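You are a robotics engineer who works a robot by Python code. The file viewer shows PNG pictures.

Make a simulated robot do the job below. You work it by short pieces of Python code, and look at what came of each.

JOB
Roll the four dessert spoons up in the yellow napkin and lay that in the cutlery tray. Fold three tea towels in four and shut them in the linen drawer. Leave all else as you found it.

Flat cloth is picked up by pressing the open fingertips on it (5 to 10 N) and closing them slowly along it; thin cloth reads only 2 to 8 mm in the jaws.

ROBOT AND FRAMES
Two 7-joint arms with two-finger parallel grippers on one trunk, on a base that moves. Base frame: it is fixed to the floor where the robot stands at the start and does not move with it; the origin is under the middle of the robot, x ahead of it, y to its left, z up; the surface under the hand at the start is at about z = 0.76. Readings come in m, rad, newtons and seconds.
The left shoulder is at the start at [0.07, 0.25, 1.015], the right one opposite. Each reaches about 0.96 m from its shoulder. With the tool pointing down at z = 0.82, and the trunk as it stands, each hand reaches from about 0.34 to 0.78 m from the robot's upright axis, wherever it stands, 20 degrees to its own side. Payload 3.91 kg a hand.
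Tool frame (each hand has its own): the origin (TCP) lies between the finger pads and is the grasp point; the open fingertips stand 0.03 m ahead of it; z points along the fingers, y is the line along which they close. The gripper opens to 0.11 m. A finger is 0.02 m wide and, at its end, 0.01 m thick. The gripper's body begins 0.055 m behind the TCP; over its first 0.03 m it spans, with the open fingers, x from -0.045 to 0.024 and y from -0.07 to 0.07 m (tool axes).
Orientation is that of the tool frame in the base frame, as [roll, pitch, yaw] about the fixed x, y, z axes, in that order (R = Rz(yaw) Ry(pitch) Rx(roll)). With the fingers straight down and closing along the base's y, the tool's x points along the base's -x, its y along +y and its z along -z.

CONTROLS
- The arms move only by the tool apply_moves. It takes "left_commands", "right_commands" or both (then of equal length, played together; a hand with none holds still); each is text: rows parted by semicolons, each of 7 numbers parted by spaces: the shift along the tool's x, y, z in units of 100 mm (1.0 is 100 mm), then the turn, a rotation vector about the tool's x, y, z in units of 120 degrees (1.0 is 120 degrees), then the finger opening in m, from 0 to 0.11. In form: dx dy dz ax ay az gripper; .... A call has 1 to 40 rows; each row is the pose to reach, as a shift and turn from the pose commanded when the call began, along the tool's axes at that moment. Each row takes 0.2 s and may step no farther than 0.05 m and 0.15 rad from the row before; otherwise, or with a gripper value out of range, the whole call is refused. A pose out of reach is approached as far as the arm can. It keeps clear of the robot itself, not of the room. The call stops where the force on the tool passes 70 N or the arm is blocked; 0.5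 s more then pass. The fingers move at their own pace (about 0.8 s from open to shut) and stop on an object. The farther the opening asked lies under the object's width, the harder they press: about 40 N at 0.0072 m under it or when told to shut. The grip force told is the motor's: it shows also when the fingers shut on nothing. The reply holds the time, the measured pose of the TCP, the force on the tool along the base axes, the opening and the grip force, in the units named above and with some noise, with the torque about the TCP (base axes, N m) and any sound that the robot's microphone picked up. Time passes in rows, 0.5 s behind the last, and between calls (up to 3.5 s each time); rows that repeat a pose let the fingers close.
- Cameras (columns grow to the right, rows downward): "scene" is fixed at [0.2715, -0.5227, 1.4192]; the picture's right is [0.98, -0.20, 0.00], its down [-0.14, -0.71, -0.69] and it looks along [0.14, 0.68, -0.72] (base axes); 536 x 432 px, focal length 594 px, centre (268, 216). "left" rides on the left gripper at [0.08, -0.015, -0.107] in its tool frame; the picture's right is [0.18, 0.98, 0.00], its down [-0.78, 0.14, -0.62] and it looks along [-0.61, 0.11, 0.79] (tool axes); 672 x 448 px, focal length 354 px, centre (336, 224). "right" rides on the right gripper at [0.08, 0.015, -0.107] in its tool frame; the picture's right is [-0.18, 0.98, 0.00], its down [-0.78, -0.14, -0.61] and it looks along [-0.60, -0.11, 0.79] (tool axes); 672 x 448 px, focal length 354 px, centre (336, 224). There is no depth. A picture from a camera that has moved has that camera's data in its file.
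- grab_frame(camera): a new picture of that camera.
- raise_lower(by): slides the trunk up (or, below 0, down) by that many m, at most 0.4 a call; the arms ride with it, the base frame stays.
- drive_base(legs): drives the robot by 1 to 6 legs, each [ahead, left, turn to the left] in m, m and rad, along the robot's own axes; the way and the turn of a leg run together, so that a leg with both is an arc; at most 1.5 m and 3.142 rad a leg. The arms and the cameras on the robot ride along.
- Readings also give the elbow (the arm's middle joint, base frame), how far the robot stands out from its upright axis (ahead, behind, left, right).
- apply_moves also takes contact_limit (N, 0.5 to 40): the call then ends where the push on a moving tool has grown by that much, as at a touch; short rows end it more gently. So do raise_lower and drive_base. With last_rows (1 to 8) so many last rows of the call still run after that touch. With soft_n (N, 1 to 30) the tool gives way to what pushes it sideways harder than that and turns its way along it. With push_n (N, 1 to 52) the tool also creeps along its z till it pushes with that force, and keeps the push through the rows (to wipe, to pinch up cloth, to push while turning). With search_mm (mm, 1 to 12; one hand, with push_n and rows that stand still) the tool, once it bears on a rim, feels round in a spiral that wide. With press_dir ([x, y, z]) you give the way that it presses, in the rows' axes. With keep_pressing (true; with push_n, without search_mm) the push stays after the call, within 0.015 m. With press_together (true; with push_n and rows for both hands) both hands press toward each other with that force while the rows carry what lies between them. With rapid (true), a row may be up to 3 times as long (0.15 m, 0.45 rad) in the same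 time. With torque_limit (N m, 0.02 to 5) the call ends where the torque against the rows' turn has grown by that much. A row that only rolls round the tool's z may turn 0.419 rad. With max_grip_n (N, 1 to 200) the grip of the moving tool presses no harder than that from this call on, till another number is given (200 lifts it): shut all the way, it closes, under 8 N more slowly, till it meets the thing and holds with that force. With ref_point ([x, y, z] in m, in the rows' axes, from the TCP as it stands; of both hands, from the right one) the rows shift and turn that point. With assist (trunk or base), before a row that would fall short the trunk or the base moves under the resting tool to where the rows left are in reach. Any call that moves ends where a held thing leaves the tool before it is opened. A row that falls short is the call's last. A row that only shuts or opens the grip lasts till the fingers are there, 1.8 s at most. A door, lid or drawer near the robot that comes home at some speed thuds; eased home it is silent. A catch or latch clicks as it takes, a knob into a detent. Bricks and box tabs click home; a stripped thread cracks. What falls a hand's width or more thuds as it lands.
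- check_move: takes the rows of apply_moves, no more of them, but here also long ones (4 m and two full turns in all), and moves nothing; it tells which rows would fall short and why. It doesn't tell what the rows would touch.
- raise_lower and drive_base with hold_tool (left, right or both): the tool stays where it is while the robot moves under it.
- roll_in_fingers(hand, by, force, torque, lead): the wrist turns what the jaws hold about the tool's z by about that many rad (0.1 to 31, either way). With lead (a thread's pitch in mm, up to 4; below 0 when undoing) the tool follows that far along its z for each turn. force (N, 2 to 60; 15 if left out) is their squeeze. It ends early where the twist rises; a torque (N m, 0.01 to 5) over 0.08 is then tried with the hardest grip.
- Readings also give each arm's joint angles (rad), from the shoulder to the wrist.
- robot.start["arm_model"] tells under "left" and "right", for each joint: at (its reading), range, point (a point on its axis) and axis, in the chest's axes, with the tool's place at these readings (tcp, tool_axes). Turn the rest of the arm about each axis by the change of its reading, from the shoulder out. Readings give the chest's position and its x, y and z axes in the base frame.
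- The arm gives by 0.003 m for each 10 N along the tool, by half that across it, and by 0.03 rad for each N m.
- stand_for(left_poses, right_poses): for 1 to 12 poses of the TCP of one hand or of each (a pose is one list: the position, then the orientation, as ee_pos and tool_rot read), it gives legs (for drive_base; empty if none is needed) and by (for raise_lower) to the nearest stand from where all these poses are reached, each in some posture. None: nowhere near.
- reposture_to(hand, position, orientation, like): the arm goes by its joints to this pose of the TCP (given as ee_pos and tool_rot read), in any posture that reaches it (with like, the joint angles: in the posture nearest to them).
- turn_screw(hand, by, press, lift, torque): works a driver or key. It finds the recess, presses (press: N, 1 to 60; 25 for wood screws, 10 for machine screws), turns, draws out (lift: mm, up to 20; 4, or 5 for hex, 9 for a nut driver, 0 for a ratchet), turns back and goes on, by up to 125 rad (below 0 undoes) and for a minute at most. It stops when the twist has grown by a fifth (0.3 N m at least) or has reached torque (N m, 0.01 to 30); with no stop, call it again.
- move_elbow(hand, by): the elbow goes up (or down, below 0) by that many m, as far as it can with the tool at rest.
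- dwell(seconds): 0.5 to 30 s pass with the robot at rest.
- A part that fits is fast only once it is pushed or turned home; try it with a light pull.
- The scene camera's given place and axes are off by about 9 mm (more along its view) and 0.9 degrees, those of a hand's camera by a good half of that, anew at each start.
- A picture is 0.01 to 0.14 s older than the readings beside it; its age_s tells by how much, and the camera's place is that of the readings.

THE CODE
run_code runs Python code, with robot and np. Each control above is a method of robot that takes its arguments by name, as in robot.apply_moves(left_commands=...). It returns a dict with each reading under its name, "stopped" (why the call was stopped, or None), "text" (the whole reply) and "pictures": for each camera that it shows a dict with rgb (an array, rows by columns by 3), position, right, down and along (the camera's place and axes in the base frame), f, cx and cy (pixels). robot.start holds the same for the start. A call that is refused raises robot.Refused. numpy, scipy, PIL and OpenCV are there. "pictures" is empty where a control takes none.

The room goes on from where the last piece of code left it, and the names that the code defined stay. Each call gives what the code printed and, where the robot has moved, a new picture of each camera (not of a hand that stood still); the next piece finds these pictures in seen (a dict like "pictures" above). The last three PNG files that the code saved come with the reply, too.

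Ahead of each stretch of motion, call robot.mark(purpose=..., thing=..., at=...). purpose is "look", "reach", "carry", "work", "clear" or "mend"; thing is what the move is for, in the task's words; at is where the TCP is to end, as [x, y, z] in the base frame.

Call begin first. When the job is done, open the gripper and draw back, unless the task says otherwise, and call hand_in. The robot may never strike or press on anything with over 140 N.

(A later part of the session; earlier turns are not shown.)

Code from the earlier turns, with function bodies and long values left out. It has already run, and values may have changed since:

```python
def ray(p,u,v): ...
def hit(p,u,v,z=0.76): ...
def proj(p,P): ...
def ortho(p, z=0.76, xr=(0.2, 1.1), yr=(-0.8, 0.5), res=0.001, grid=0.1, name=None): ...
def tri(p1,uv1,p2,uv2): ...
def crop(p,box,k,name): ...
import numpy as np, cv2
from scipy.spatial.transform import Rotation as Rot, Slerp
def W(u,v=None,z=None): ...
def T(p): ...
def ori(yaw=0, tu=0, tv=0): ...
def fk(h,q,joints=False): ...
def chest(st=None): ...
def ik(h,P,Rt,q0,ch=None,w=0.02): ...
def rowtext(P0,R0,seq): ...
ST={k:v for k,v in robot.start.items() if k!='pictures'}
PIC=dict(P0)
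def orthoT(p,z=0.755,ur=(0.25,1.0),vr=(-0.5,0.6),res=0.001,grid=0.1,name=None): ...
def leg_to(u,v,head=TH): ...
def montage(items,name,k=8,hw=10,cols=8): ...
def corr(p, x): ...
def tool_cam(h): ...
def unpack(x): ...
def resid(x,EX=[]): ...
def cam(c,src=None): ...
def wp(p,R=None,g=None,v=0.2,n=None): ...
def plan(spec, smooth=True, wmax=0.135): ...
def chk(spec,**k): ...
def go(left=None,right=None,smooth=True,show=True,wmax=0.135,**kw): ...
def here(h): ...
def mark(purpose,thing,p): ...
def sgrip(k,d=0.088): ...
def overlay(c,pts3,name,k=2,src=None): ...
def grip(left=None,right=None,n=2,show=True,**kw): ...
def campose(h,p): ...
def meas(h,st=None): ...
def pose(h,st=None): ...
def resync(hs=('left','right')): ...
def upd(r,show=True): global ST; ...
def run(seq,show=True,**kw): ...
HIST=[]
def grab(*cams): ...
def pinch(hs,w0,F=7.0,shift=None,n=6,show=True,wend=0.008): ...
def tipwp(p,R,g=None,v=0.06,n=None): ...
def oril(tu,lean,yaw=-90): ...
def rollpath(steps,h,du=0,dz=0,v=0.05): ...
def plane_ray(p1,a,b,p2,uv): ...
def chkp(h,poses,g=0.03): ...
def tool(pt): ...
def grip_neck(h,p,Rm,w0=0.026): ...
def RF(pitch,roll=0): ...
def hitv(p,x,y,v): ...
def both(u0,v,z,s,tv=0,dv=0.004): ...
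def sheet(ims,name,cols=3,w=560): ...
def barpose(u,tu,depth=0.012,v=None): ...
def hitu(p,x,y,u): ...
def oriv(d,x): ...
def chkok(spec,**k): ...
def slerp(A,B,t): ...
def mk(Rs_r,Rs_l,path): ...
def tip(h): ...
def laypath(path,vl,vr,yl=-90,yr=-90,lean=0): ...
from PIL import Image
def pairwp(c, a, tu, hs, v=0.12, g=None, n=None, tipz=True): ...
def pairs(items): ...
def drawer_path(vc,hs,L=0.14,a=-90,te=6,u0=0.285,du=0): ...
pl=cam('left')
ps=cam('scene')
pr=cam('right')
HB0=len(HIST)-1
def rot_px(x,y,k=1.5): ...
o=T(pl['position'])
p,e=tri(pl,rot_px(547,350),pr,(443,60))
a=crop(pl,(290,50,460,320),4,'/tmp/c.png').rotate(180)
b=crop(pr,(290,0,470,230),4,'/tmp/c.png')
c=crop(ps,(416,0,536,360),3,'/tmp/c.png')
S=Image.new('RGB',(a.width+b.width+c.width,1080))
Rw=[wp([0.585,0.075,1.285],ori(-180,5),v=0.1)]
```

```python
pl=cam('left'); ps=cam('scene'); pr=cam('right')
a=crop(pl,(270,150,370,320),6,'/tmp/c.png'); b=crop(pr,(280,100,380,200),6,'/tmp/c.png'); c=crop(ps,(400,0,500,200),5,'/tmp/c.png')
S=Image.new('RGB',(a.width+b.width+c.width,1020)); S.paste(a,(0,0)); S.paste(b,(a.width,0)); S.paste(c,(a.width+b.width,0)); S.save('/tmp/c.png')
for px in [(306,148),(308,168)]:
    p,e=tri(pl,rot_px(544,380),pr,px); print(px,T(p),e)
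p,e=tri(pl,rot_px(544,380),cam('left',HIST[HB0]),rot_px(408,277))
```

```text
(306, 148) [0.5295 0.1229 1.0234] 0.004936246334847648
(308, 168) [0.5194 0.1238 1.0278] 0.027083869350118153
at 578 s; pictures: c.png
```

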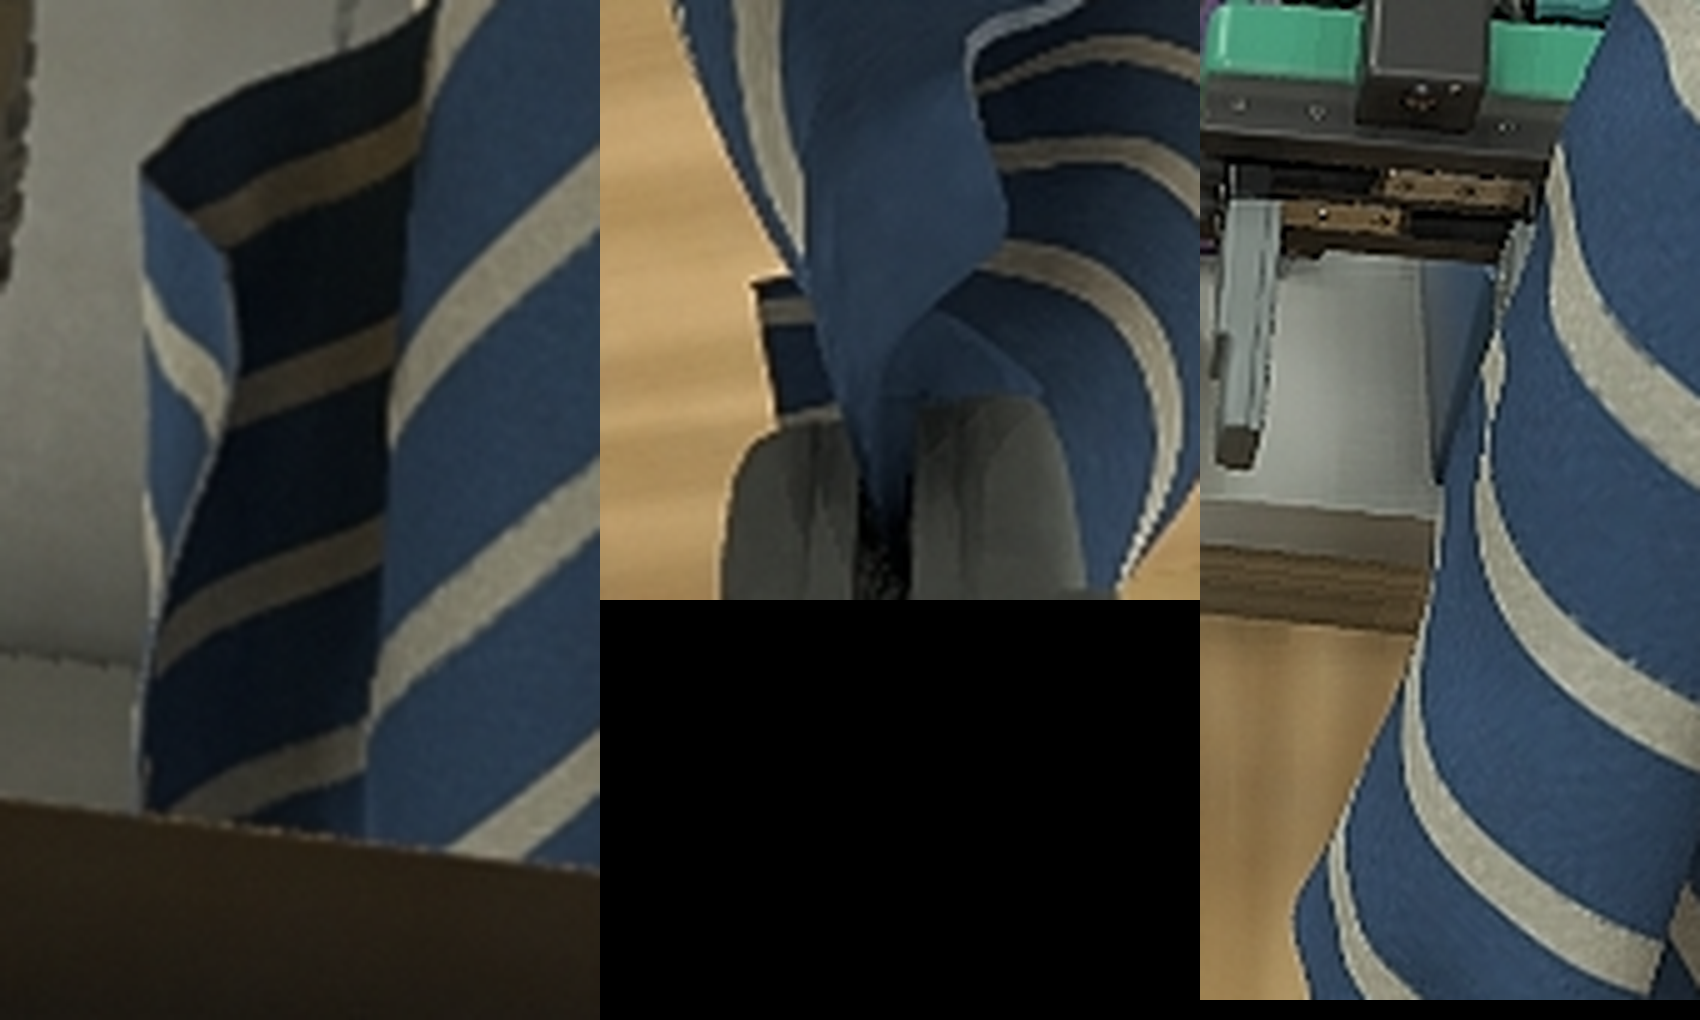

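```python
Dc=np.array([0.527,0.1229,1.0234]); Rl=ori(-90,0,-72); zl=T(Rl[:,2]); xl=T(Rl[:,0]); print(zl,xl)
Gl=Dc+0.004*zl-0.019*xl
mark('reach','blue tea towel',Gl)
Lw=[wp(Gl-0.12*zl+[0,0,-0.01],Rl,0.04,0.18),wp(Gl-0.06*zl,Rl,0.034,0.12)]
if chkok(dict(left=Lw+[wp(Gl,Rl)])): r=go(left=Lw)
grab(); pl=cam('left'); ps=cam('scene'); pr=cam('right')
print(proj(pl,W(np.array([0.5295,0.1229,1.0234]))[None])[0], proj(pl,W(Gl)[None])[0])
```

```text
[ 0.     -0.9511 -0.309 ] [-0.      0.309  -0.9511]
9 rows: every row is in reach
L uvz [0.5278 0.1698 1.0589] zdir [-0.   -0.95 -0.31] yaw -90 w 0.0341 gf 0.1 F [-0.3  0.4  0.9] q [ 1.15  0.9  -1.29  1.73  2.46 -0.82 -1.29]
[[353.9123 119.2986]] [[341.0544 150.8199]]
at 580 s; pictures: scene, left
```

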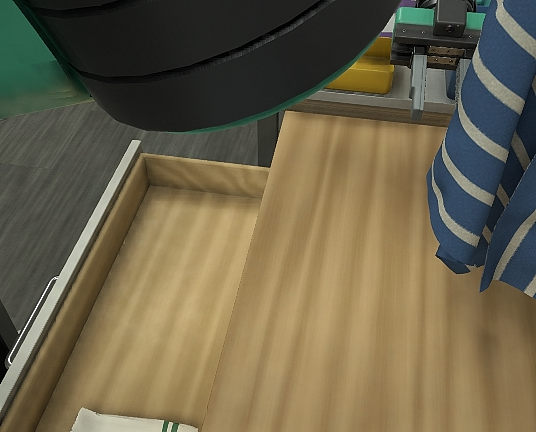

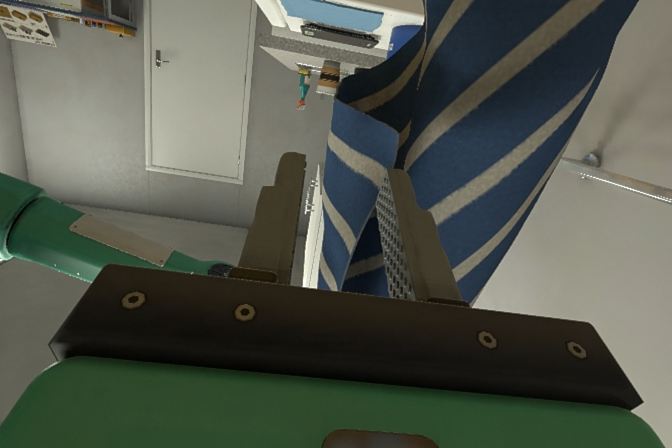

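```python
grab(); pl=cam('left'); ps=cam('scene'); pr=cam('right')
a=crop(pl,(290,60,450,300),4,'/tmp/c.png'); b=crop(pr,(240,90,400,220),5,'/tmp/c.png'); c=crop(ps,(400,0,500,190),5,'/tmp/c.png')
S=Image.new('RGB',(a.width+b.width+c.width,960)); S.paste(a,(0,0)); S.paste(b,(a.width,0)); S.paste(c,(a.width+b.width,0)); S.save('/tmp/c.png')
```

```text
at 581 s; pictures: c.png
```

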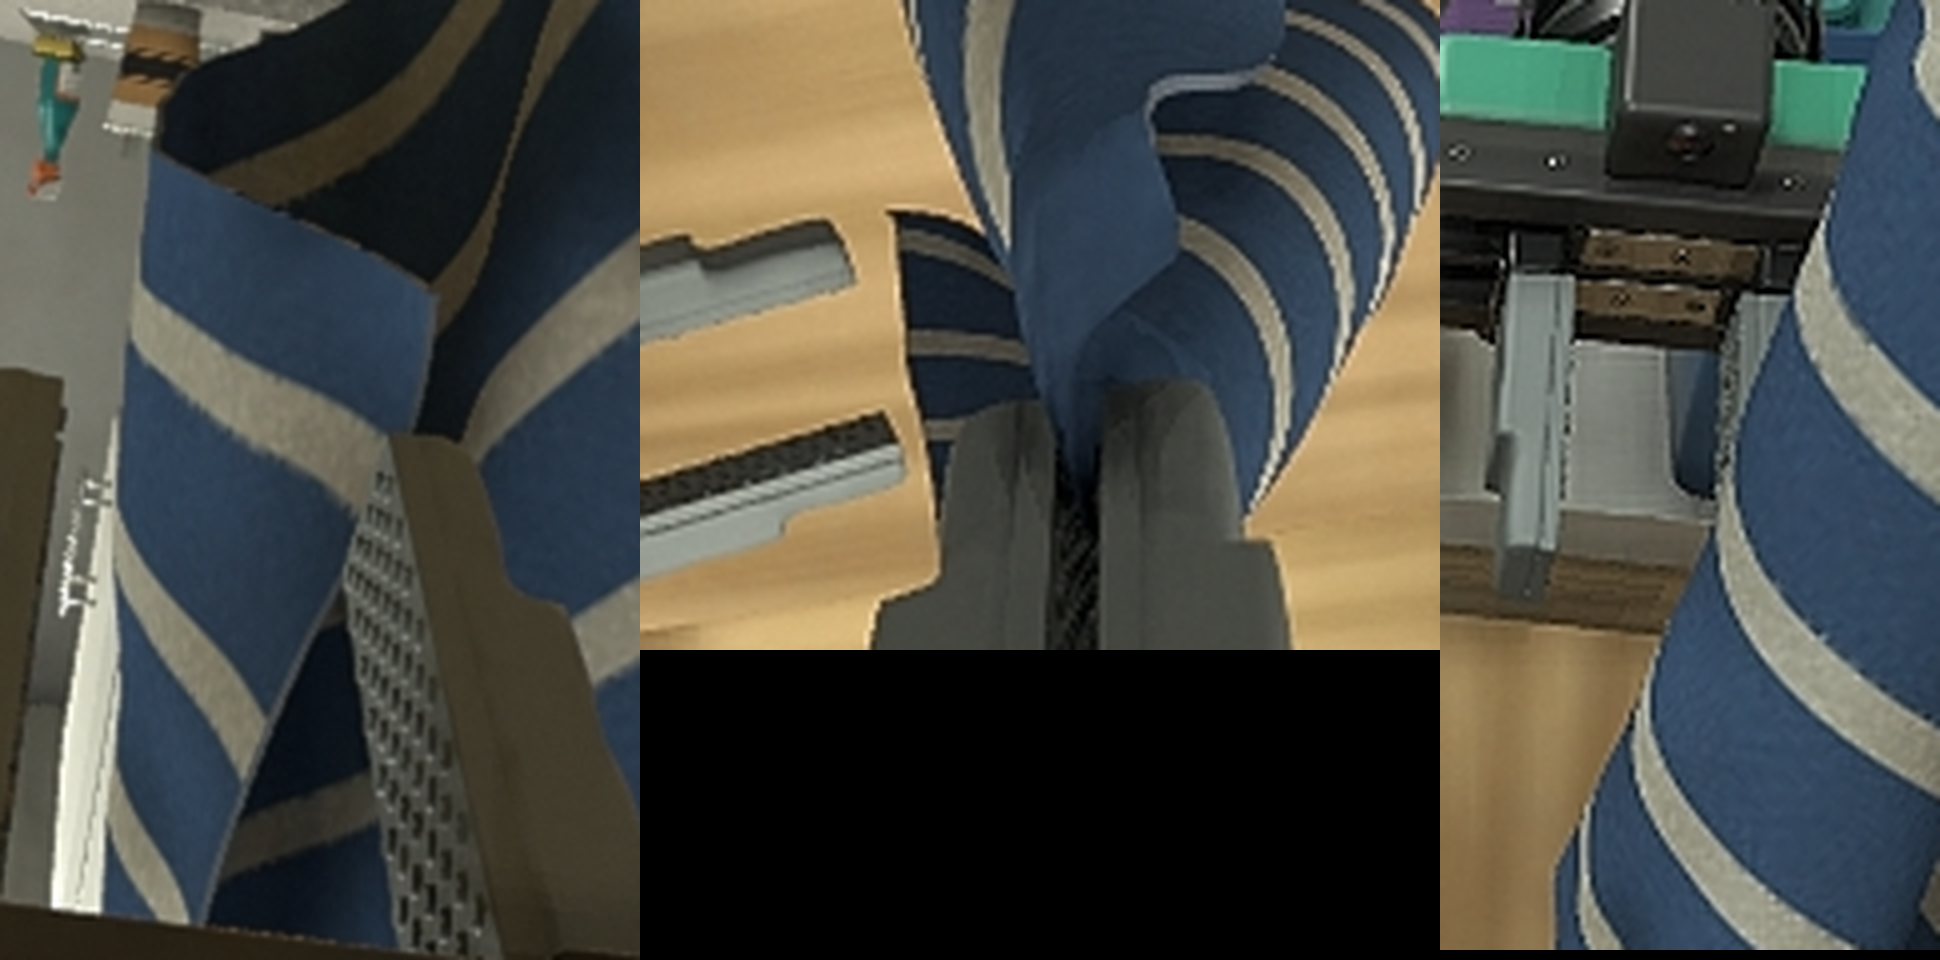

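```python
Dn,e=tri(pl,(399.5,134.2),pr,(289.4,132.2)); Dn=T(Dn); print(Dn,e)
p2,e=tri(pl,(290+255/4,60+750/4),pr,(240+(907-640)/5,90+342/5)); print('edge stripe2',T(p2),e)
for a in [(290+300/4,60+215/4),(290+360/4,60+250/4)]:
  for b in [(240+(930-640)/5,90+211/5),(240+(975-640)/5,90+230/5)]:
    p3,e=tri(pl,a,pr,b); print('long edge',T(p3).round(3),round(e,4))
print(tip('left'))
```

```text
[0.5485 0.1351 1.0258] 0.0016070061900882698
edge stripe2 [0.5412 0.1251 1.0874] 0.00043469283468984825
long edge [0.539 0.127 1.019] 0.0103
long edge [0.537 0.118 1.02 ] 0.0036
long edge [0.543 0.126 1.022] 0.0037
long edge [0.541 0.118 1.024] 0.0033
[0.5277 0.1413 1.0497]
at 581 s; pictures: none, as the robot has not moved
```

```python
Rl2=Rot.from_euler('z',-18,degrees=True).as_matrix()@ori(-90,0,-72); zl=T(Rl2[:,2])
E=np.array([0.5465,0.132,1.047]); Gl=E+0.004*zl
mark('reach','blue tea towel',Gl)
Lw=[wp(Gl-0.047*zl,Rl2,0.034,0.07),wp(Gl,Rl2,0.032,0.06)]
if chkok(dict(left=Lw),smooth=False): r=go(left=Lw,smooth=False)
grab(); Image.fromarray(PIC['right']['rgb']).crop((200,60,420,260)).resize((880,800),Image.LANCZOS).save('/tmp/c.png')
```

```text
7 rows: every row is in reach
L uvz [0.5453 0.1273 1.0487] zdir [-0.3  -0.9  -0.31] yaw -108 w 0.0327 gf 0.1 F [ 0.2 -0.1  0.2] q [ 1.2   0.68 -1.31  1.46  2.51 -1.16 -1.45]
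at 583 s; pictures: scene, left, c.png
```

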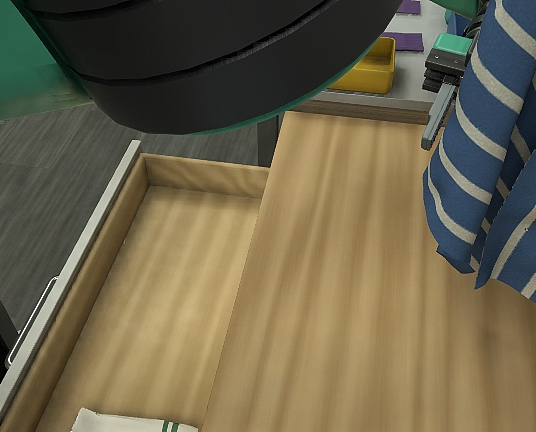

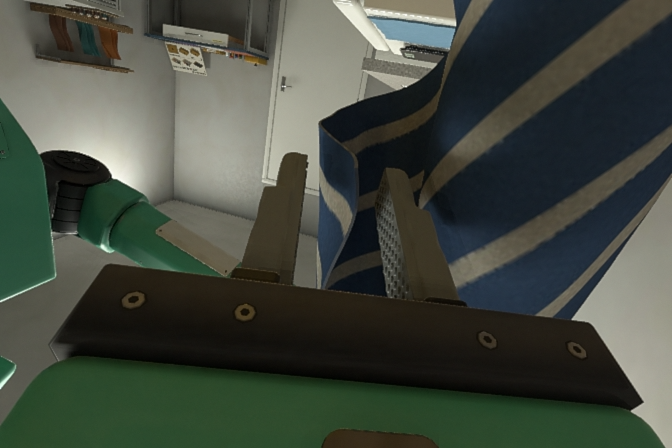

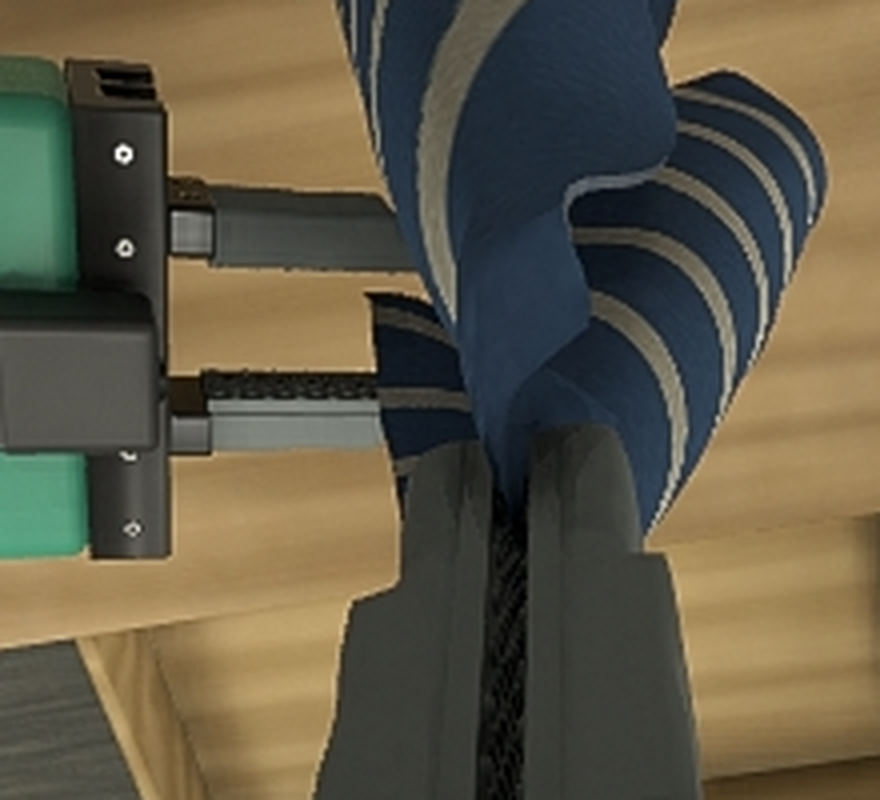

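```python
mark('work','blue tea towel',[0.66,0.16,1.2])
r=go(left=[wp(Gl,Rl2,0.0,n=5)],show=False); print(ST['left_grip_width'],ST['left_finger_force'])
Lw=[tipwp([0.57,0.125,1.075],Rot.from_euler('z',-10,degrees=True).as_matrix()@ori(-90,0,-52),v=0.15),tipwp([0.62,0.15,1.13],ori(-90,3,-30),v=0.15),tipwp([0.67,0.155,1.18],ori(-90,6,-12),v=0.15)]
Rw=[tipwp([0.61,0.03,1.25],ori(-208,5,5),v=0.15),tipwp([0.64,-0.02,1.225],ori(-238,5,14),v=0.15),tipwp([0.67,-0.05,1.18],ori(-262,6,20),v=0.15)]
for l,rr in zip(Lw,Rw): print(np.linalg.norm((l['p']+0.03*T(l['R'][:,2]))-(rr['p']+0.03*T(rr['R'][:,2]))))
if ST['left_grip_width']>0.0005 or True:
    if chkok(dict(left=Lw,right=Rw)): r=go(left=Lw,right=Rw,max_grip_n=30)
print(T(ST['right_elbow']))
```

```text
0.0021 38.5
0.20310096011589904
0.19576771950451902
0.20500000000000002
13 rows: every row is in reach
L uvz [0.666  0.1606 1.2094] zdir [ 0.1  -0.21 -0.97] yaw -90 w 0.0021 gf 38.2 F [ 0.4  0.1 -0.3] q [ 1.88  0.42 -1.68  1.19  1.9  -1.47 -0.79]
R uvz [ 0.6652 -0.0602  1.2079] zdir [ 0.1   0.34 -0.94] yaw 100 w 0.0025 gf 24.5 F [ 0.  -0.6 -0.3] q [ 1.74  0.46 -1.44  1.22 -1.34  1.49  2.22]
[ 0.3684 -0.3601  1.2966]
at 589 s; pictures: scene, right, left
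```

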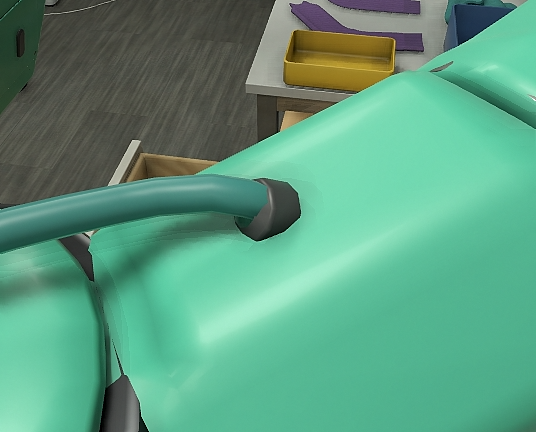

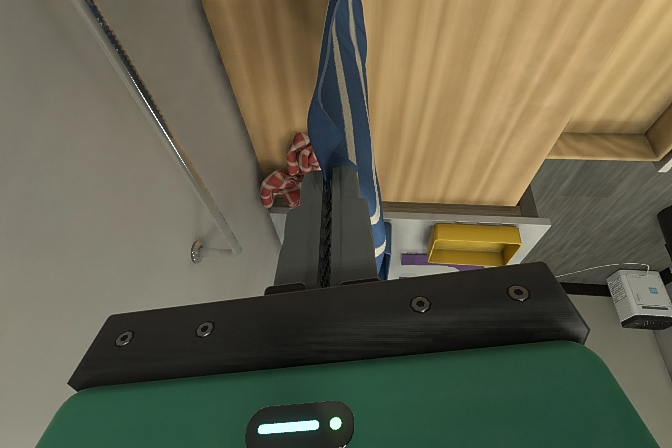

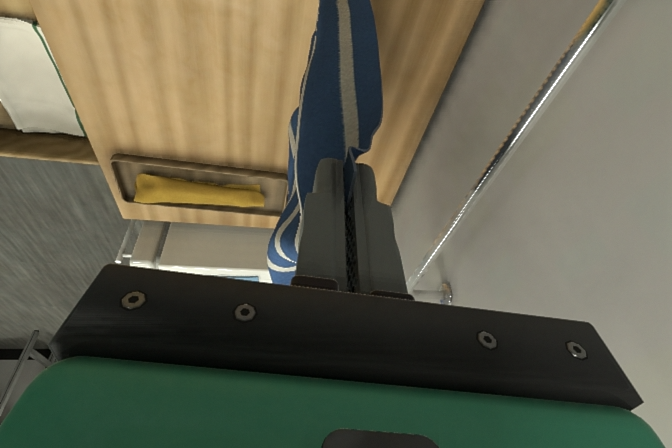

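```python
mark('work','blue tea towel',[0.666,0.19,1.2])
r=go(left=[tipwp([0.67,0.20,1.18],ori(-90,6,-12),v=0.03)],smooth=False,contact_limit=1.8)
print(r['stopped'], tip('left'),tip('right'),T(ST['left_ft_force']),T(ST['right_ft_force']))
grab()
```

```text
STOPPED: stopped in row 8 (left hand): the force on the tool changed by as much as was asked; the commanded pose now lies on the row's line, as far along as the tool got
  > stopped in row 8 (left hand): the force on the tool changed by as much as was asked; the commanded pose now lies on the row's line, as far along as the tool got
L uvz [0.666  0.1949 1.2084] zdir [ 0.1  -0.21 -0.97] yaw -90 w 0.0021 gf 38.4 F [ 0.  -2.8  0.8] q [ 1.88  0.48 -1.68  1.22  1.9  -1.48 -0.83]
stopped in row 8 (left hand): the force on the tool changed by as much as was asked; the commanded pose now lies on the row's line, as far along as the tool got [0.669  0.1885 1.1792] [ 0.6685 -0.0503  1.1794] [ 0.0225 -2.7856  0.8   ] [-0.358   2.5459  0.4   ]
at 591 s; pictures: scene, left
```

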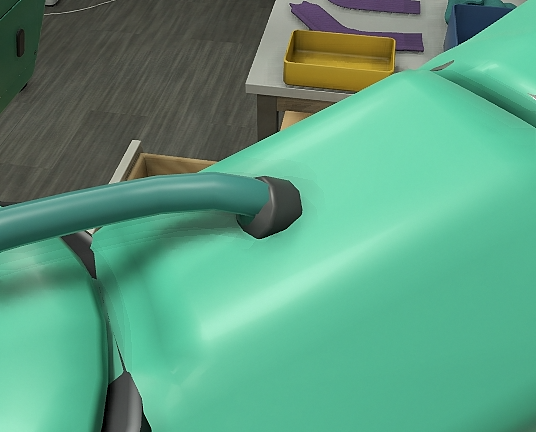

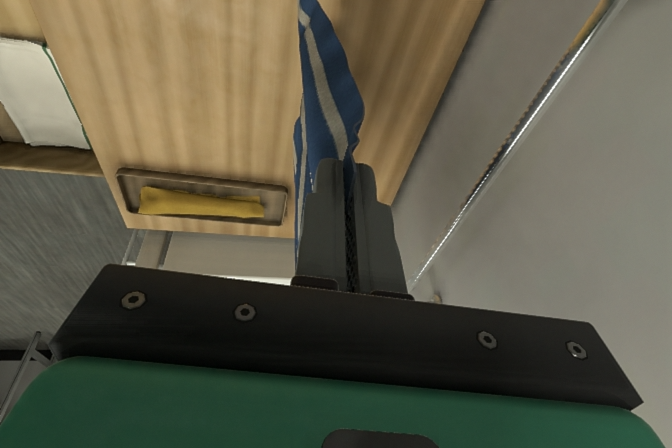

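```python
vl,vr=0.185,-0.05
path=[(0.755,1.165,8,.15,-262,12,16),(0.74,1.125,8,.15,-260,10,14),(0.665,1.055,12,.17,-256,8,11),(0.52,0.91,22,.2,-250,5,6),(0.415,0.805,30,.17,-244,2,2),(0.385,0.772,33,.07,-242,0,0)]
Lw=[tipwp([u,vl,z],ori(-90,tu,-ll),v=s) for u,z,tu,s,yr,ll,lr in path]
Rw=[tipwp([u,vr,z],ori(yr,tu,lr),v=s) for u,z,tu,s,yr,ll,lr in path]
mark('work','blue tea towel',[0.37,vl,0.8])
if chkok(dict(left=Lw,right=Rw)): r=go(left=Lw,right=Rw)
```

```text
24 rows: every row is in reach
L uvz [0.3719 0.189  0.7972] zdir [ 0.55  0.   -0.84] yaw -90 w 0.0021 gf 37.9 F [-1.   0.4  0.4] q [ 1.28  0.6  -2.18  2.18  0.29 -1.34  0.44]
R uvz [ 0.37   -0.0511  0.7933] zdir [ 0.55 -0.   -0.84] yaw 114 w 0.0025 gf 24.2 F [ 0.5 -0.1  0. ] q [ 1.1   0.56 -1.96  2.13 -2.86  1.44  2.96]
at 597 s; pictures: scene, right, left
```

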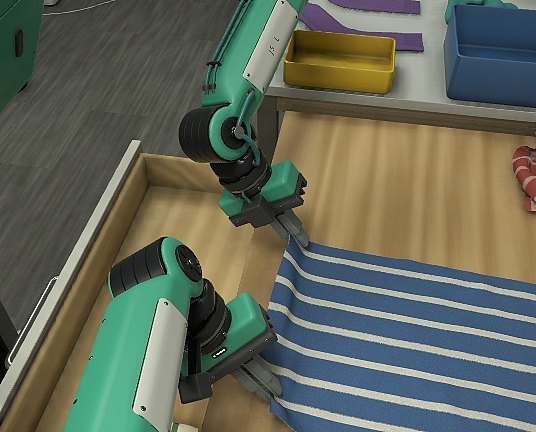

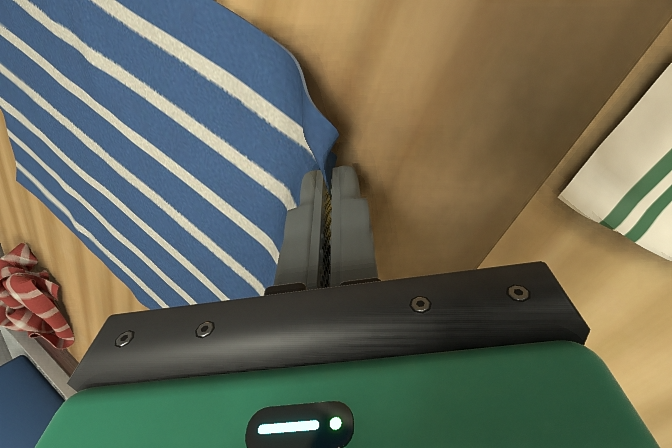

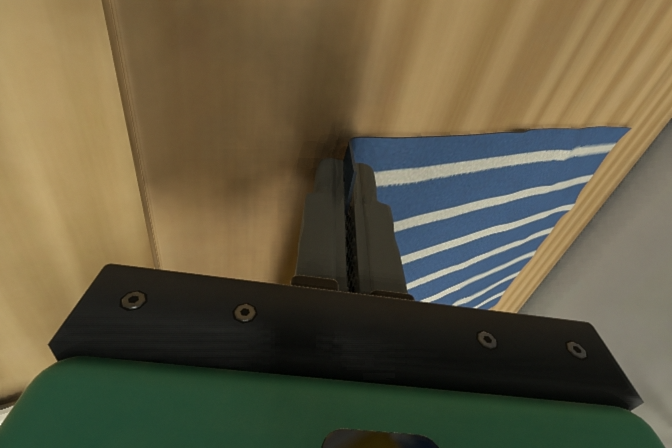

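```python
mark('clear','blue tea towel',[0.55,0.19,0.88])
Lw=[tipwp([0.383,vl,0.773],ori(-90,32),0.010,0.05,2),tipwp([0.37,vl,0.78],ori(-90,26),0.024,0.05,2),tipwp([0.352,vl,0.80],ori(-90,14),0.028,0.1),tipwp([0.43,0.19,0.87],ori(-90,6),0.045,0.2),tipwp([0.55,0.19,0.88],ori(-90,0),0.054,0.2)]
Rw=[tipwp([0.383,vr,0.773],ori(-244,31),0.010,0.05,2),tipwp([0.372,vr-0.006,0.78],ori(-242,24),0.024,0.05,2),tipwp([0.356,vr-0.016,0.80],ori(-240,12),0.028,0.1),tipwp([0.43,-0.07,0.87],ori(-252,4),0.045,0.2),tipwp([0.55,-0.07,0.88],ori(-270,0),0.054,0.2)]
if chkok(dict(left=Lw,right=Rw)): r=go(left=Lw,right=Rw,max_grip_n=200)
grab()
ims=[orthoT(cam(c),z=0.762,ur=(0.28,0.85),vr=(-0.17,0.30),res=0.0008,grid=0.05) for c in ('left','right','scene')]
sheet(ims,'/tmp/s.png',cols=3,w=588)
```

```text
13 rows: every row is in reach
L uvz [0.5506 0.1922 0.9118] zdir [ 0.01  0.   -1.  ] yaw -90 w 0.0543 gf 0.1 F [ 0.3  0.3 -0.7] q [ 1.58  0.54 -1.94  1.61  1.56 -1.21 -0.49]
R uvz [ 0.5488 -0.0711  0.9093] zdir [ 0.  0. -1.] yaw 90 w 0.054 gf 0.0 F [0.6 1.2 0.5] q [ 1.31  0.53 -1.54  1.59 -1.81  1.46  2.64]
at 601 s; pictures: scene, right, left, s.png
```

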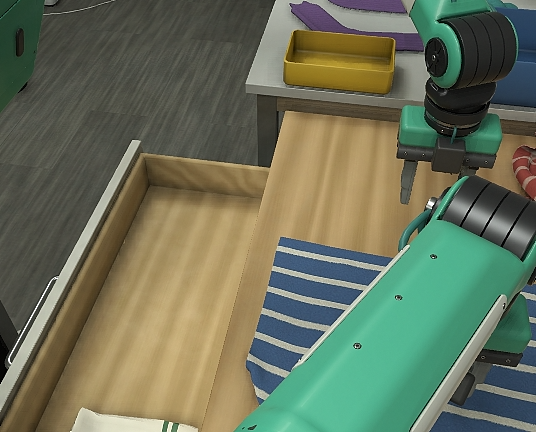

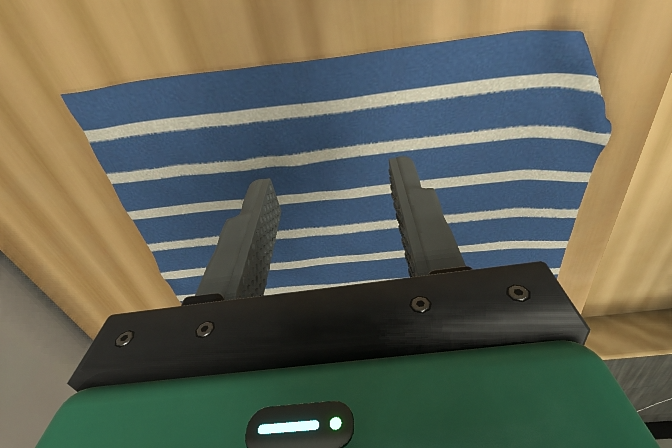

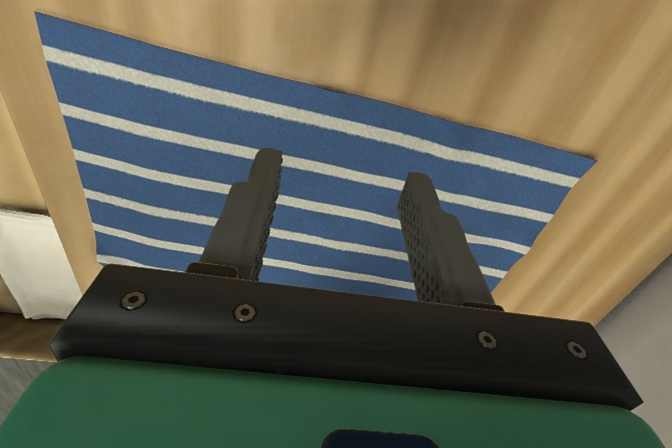

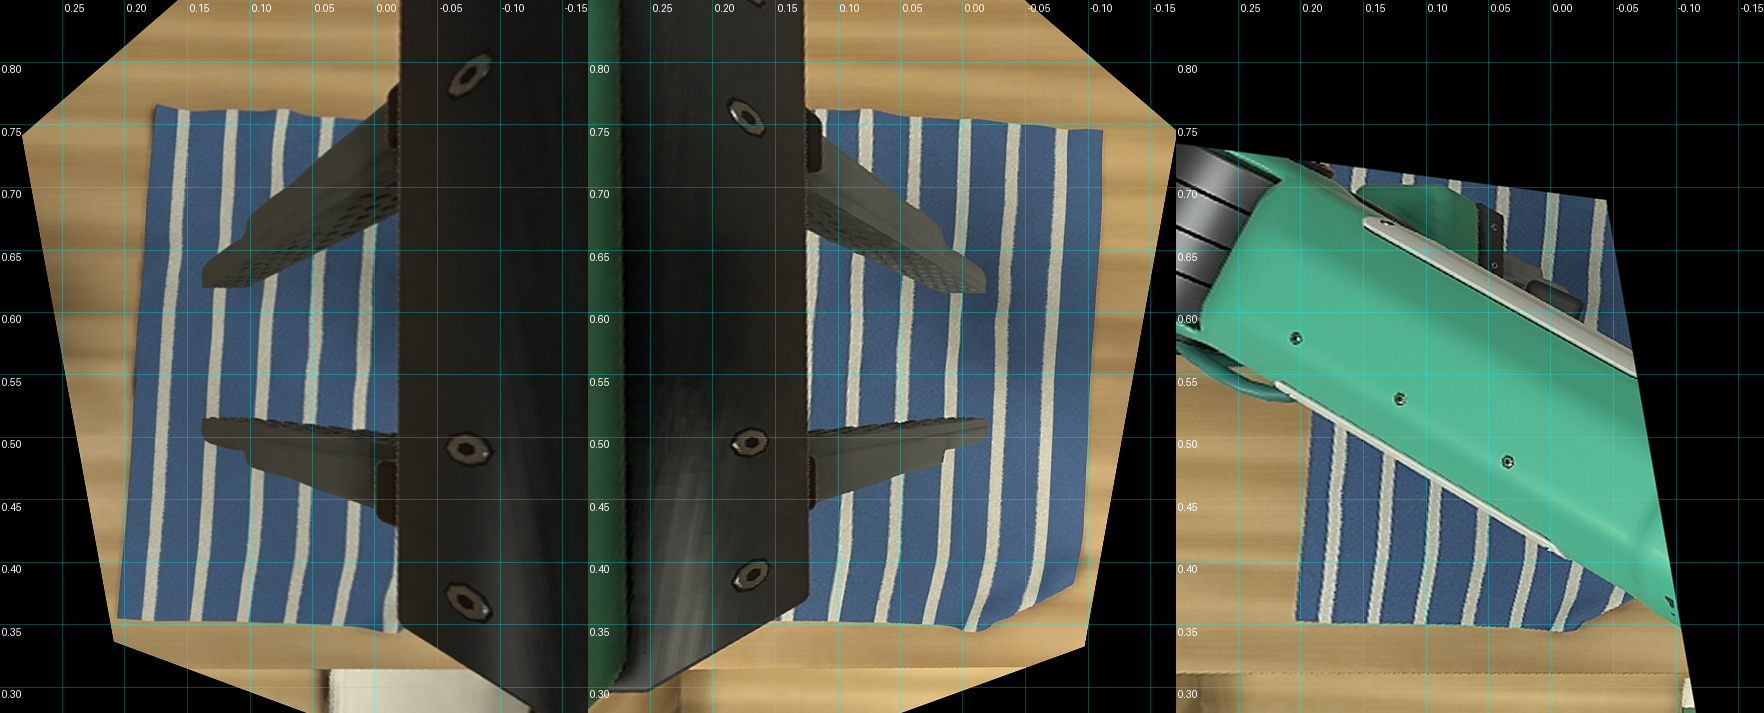

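```python
pl=cam('left'); pr=cam('right')
c1=T(hit(pl,36,11,0.7615)); c2=T(hit(pl,598,160,0.7615)); c3=T(hit(pr,60.5,94,0.7615)); print(c1,c2,c3)
ax=(c2-c1)/np.linalg.norm(c2-c1); Lb=np.linalg.norm(c2-c1); ml=(c1+c2)/2; mr=c3-ax*Lb/2; sd=(ml-mr)/np.linalg.norm(ml-mr); ang=np.degrees(np.arctan2(ax[1],ax[0])); print(Lb,np.linalg.norm(ml-mr),ang,ml,mr)
PL=ml-0.017*sd; PR=mr+0.017*sd; hsb=np.linalg.norm(PL-PR)/2; cb=(PL+PR)/2
def laysp(te):
    return pairs([((cb[0],cb[1],0.80),-90+ang,0,hsb,0.08),((0.60,0.055,0.96),-90,0,hsb,0.15),((0.60,0.055,0.942),-90,1,hsb,0.1),((0.535,0.055,0.885),-90,te*0.4,hsb,0.15),((0.445,0.055,0.80),-90,te*0.85,hsb,0.15),((0.415,0.055,0.773),-90,te,hsb,0.07)])
for te in (10,18,25): print(te,end=' '); chkok(laysp(te))
mark('reach','blue tea towel',[PL[0],PL[1],0.79])
r=go(left=[wp([PL[0],PL[1],0.82],ori(-90+ang),0.054,0.14),wp([PL[0],PL[1],0.7945],ori(-90+ang),0.054,0.05)],
     right=[wp([PR[0],PR[1],0.82],ori(-270+ang),0.054,0.14),wp([PR[0],PR[1],0.7945],ori(-270+ang),0.054,0.05)],show=False)
mark('work','blue tea towel',[PL[0],PL[1],0.79])
r=pinch(['left','right'],0.054,F=7,n=6)
```

```text
[0.3565 0.2069 0.7615] [0.7672 0.1758 0.7615] [ 0.7462 -0.1121  0.7615]
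0.411935339918825 0.2886809117506266 -4.326339734662742 [0.5618 0.1914 0.7615] [ 0.5408 -0.0966  0.7615]
10 24 rows: every row is in reach
18 24 rows: every row is in reach
25 26 rows: every row is in reach
L uvz [0.5625 0.1769 0.7916] zdir [ 0.  0. -1.] yaw -94 w 0.0027 gf 30.2 F [-0.2  0.6  8.6] q [ 1.39  0.42 -1.97  1.39  1.47 -1.08 -0.61]
R uvz [ 0.5433 -0.0798  0.7917] zdir [ 0. -0. -1.] yaw 86 w 0.0026 gf 28.4 F [-0.4 -1.   5.9] q [ 1.16  0.49 -1.62  1.46 -1.92  1.3   2.68]
at 607 s; pictures: scene, right, left
```

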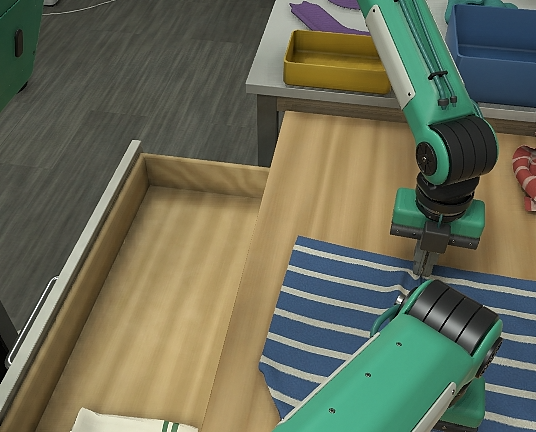

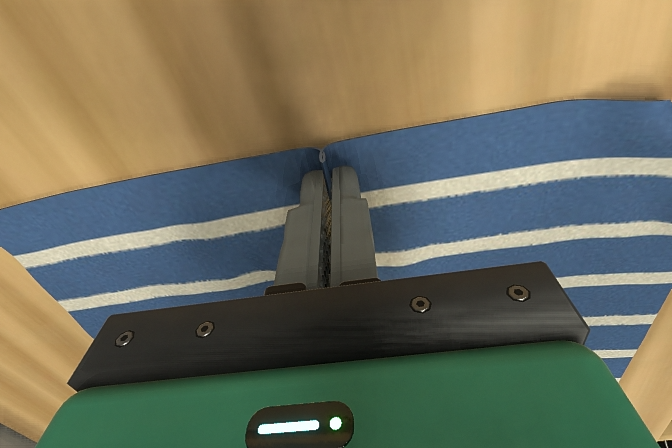

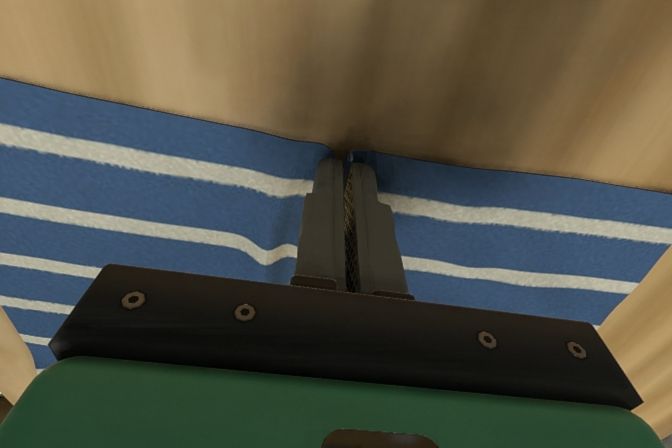

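```python
hsb=np.linalg.norm((here('left')-here('right'))[:2])/2; cb=(here('left')+here('right'))/2; print(hsb)
mark('work','blue tea towel',[0.6,0.18,1.0])
sp=pairs([((cb[0],cb[1],0.80),-90+ang,0,hsb,0.08),((0.57,0.052,0.90),-92,0,hsb,0.15),((0.60,0.055,0.975),-90,0,hsb,0.15)])
r=go(**sp,max_grip_n=30)
```

```text
0.1287195035326242
L uvz [0.6016 0.1837 1.0051] zdir [-0.  0. -1.] yaw -90 w 0.0027 gf 30.1 F [ 0.7 -0.6 -1. ] q [ 1.68  0.48 -1.83  1.46  1.69 -1.37 -0.62]
R uvz [ 0.5999 -0.0732  1.0041] zdir [-0.  0. -1.] yaw 90 w 0.0021 gf 28.4 F [ 0.1 -0.6 -0.2] q [ 1.43  0.48 -1.46  1.46 -1.7   1.6   2.54]
at 609 s; pictures: scene, right, left
```

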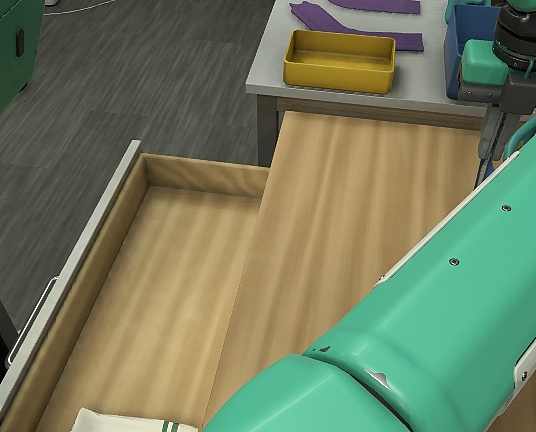

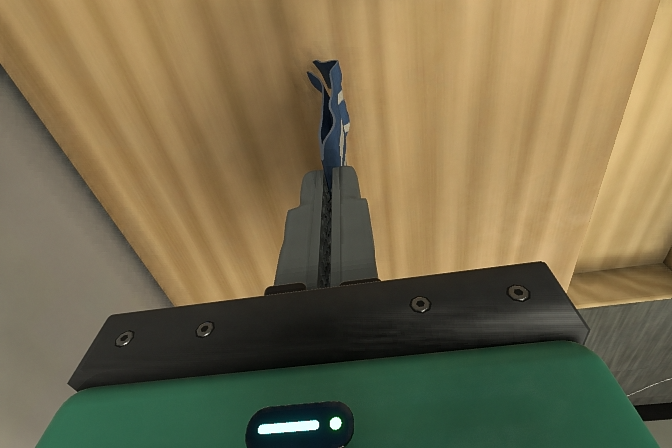

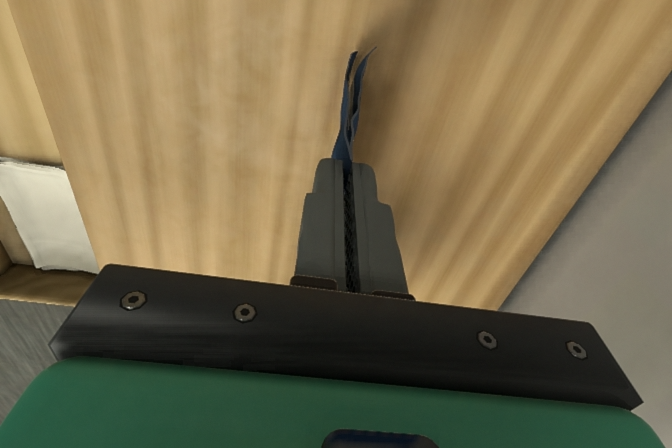

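```python
te=20; hs3=hsb-0.0007
sp=pairs([((0.603,0.055,0.943),-90,1,hs3,0.1),((0.535,0.055,0.888),-90,te*0.4,hs3,0.15),((0.445,0.055,0.80),-90,te*0.85,hs3,0.15),((0.415,0.055,0.773),-90,te,hs3,0.07)])
mark('work','blue tea towel',[0.405,0.18,0.80])
ok=chkok(sp)
if ok:
    r=go(**sp,show=False); print(tip('left'),tip('right'))
    mark('clear','blue tea towel',[0.41,0.056,0.89])
    sp=pairs([((0.413,0.055,0.774),-90,te-1,hs3,0.05,0.010,2),((0.402,0.055,0.781),-90,te-6,hs3,0.05,0.024,2),((0.385,0.055,0.797),-90,6,hs3,0.08,0.026),
              ((0.43,0.055,0.85),-62,2,0.115,0.2,0.045),((0.49,0.055,0.865),0,0,0.10,0.2,0.06)])
    if chkok(sp): r=go(**sp,max_grip_n=200)
grab()
ims=[orthoT(cam(c),z=0.764,ur=(0.32,0.68),vr=(-0.15,0.26),res=0.0006,grid=0.05) for c in ('left','right')]
sheet(ims,'/tmp/s.png',cols=2,w=683)
```

```text
14 rows: every row is in reach
[0.4123 0.1836 0.7735] [ 0.4152 -0.0738  0.772 ]
19 rows: every row is in reach
L uvz [0.3898 0.0553 0.8944] zdir [-0.  0. -1.] yaw -0 w 0.0598 gf 0.1 F [-0.1  0.4  0.1] q [ 1.37  0.36 -1.76  1.93  1.3  -1.4   1.61]
R uvz [0.5907 0.0538 0.8947] zdir [-0.  0. -1.] yaw -180 w 0.0603 gf 0.1 F [ 0.3 -0.2  0.3] q [ 1.26  0.19 -1.48  1.25 -1.87  1.5   1.05]
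at 617 s; pictures: scene, right, left, s.png
```

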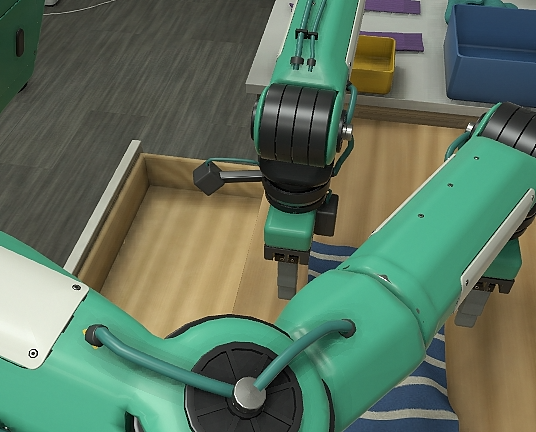

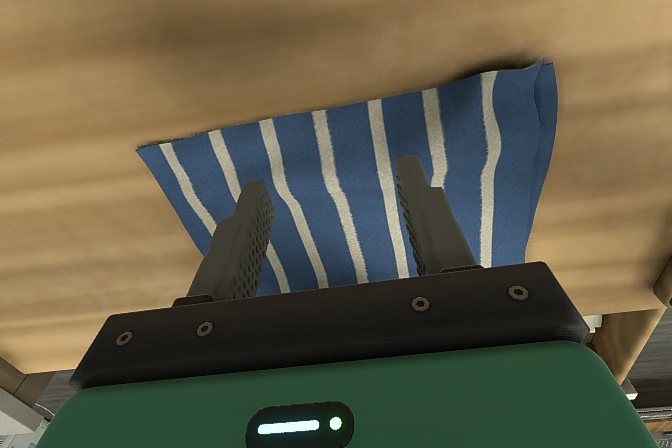

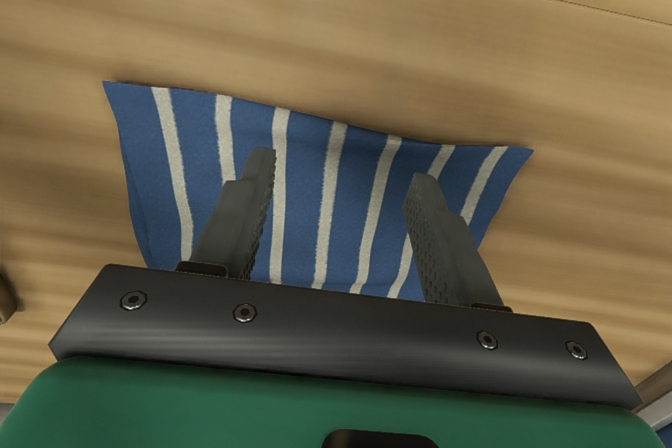

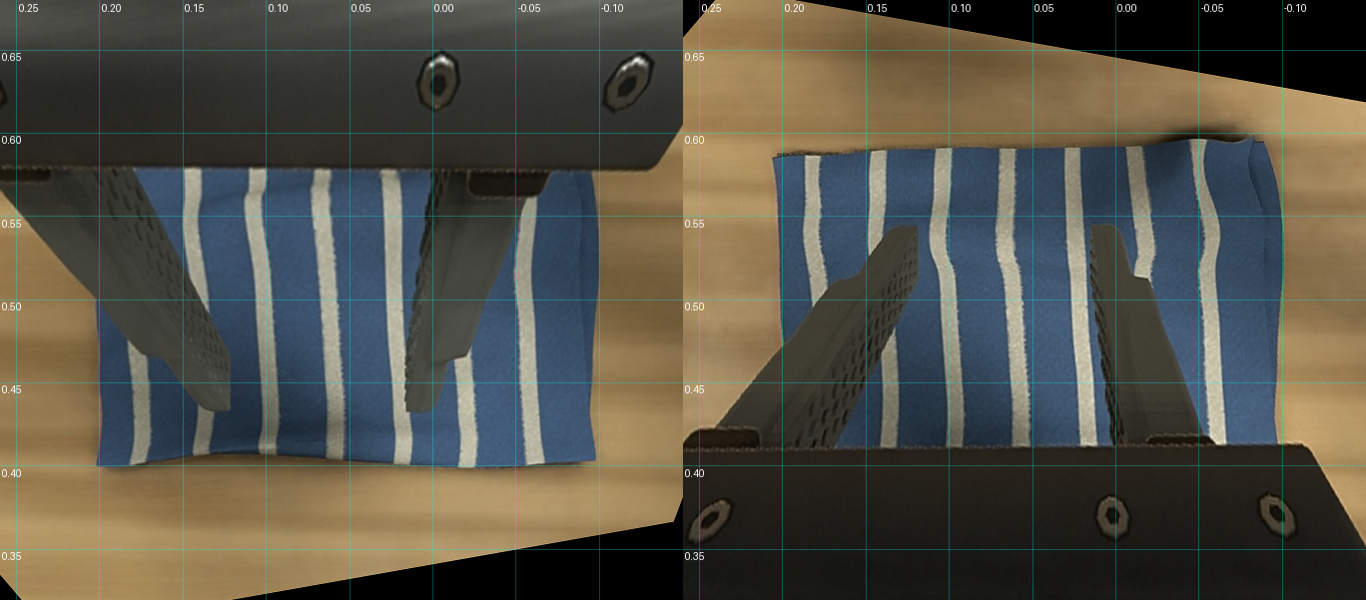

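```python
def pairwp(c,a,tu,hs,v=0.12,g=None,n=None,lean=None):
    lean=LEAN if lean is None else lean
    e=np.array([-np.cos(np.radians(a)),-np.sin(np.radians(a)),0.0]); c=np.array(c,float)
    return tipwp(c+hs*e,ori(a,tu-lean*e[0],-lean*e[1]),g,v,n),tipwp(c-hs*e,ori(-180+a,tu+lean*e[0],lean*e[1]),g,v,n)
def todrawer(c0,vc,hs,L,du=0,dv=0,te=5):
    zf=0.641; k=L/0.14
    return [((c0[0],c0[1],0.765),0,0,hs),((c0[0],c0[1],0.79+L),0,0,hs),((0.45+du*.3,c0[1]+(vc+dv-c0[1])*0.3,0.80+L),-30,0,hs),((0.37+du*.6,c0[1]+(vc+dv-c0[1])*0.65,0.80+L),-60,0,hs),((0.27+du,vc+dv,0.785+L),-90,0,hs),
            ((0.281+du,vc+dv,zf+L+0.006),-90,1,hs),((0.281-0.043*k+du,vc+dv,zf+0.79*L),-90,3,hs),((0.281-0.106*k+du,vc+dv,zf+0.044),-90,te,hs),((0.281-0.129*k+du,vc+dv,zf+0.016),-90,te,hs)]
for LEAN in (4,8,14):
    for te in (0,5):
        print(LEAN,te,end=' '); chkok(pairs(todrawer((0.493,0.055),0.048,0.081,0.118,te=te)))
```

```text
4 0 40 rows: right hand would fall short: row 26 (row 26: joint 6, 7 at its end (1 is at the shoulder); short by 0.006 m and 0.035 rad; another posture of the arm reaches the last pose; with assist the robot looks for a place from which the rows are in reach)
4 5 41 rows: right hand would fall short: row 25 (row 25: joint 6, 7 at its end (1 is at the shoulder); short by 0.006 m and 0.035 rad; another posture of the arm reaches the last pose; with assist the robot looks for a place from which the rows are in reach)
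8 0 41 rows: every row is in reach
8 5 42 rows: every row is in reach
14 0 41 rows: every row is in reach
14 5 42 rows: every row is in reach
at 617 s; pictures: scene
```

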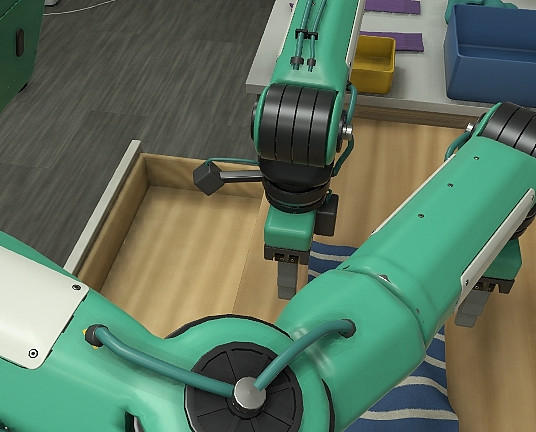

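```python
LEAN=4; hsq=0.081; c0=(0.493,0.0555)
mark('reach','blue tea towel',[0.412,0.054,0.79])
sp=pairs([((c0[0],c0[1],0.795),1,0,hsq,0.12,0.06),((c0[0],c0[1],0.768),1,0,hsq,0.05,0.06)])
r=go(**sp,show=False); print(tip('left'),tip('right'),ST['left_ft_force'],ST['right_ft_force'])
mark('work','blue tea towel',[0.412,0.054,0.79])
r=pinch(['left','right'],0.06,F=8,n=7)
```

```text
[0.4111 0.0539 0.7668] [0.5733 0.0562 0.7668] [0.7, 0.6, -0.1] [0.7, 0.3, 0.5]
L uvz [0.4094 0.054  0.7912] zdir [ 0.07 -0.   -1.  ] yaw 1 w 0.0024 gf 35.1 F [ 0.9 -0.4  6.2] q [ 1.23  0.32 -1.85  1.76  1.09 -1.27  1.59]
R uvz [0.576  0.058  0.7942] zdir [-0.07  0.   -1.  ] yaw -179 w 0.0101 gf 37.9 F [-1.7 -0.8  9.8] q [ 1.14  0.13 -1.53  1.09 -1.9   1.39  0.96]
at 622 s; pictures: scene, right, left
```

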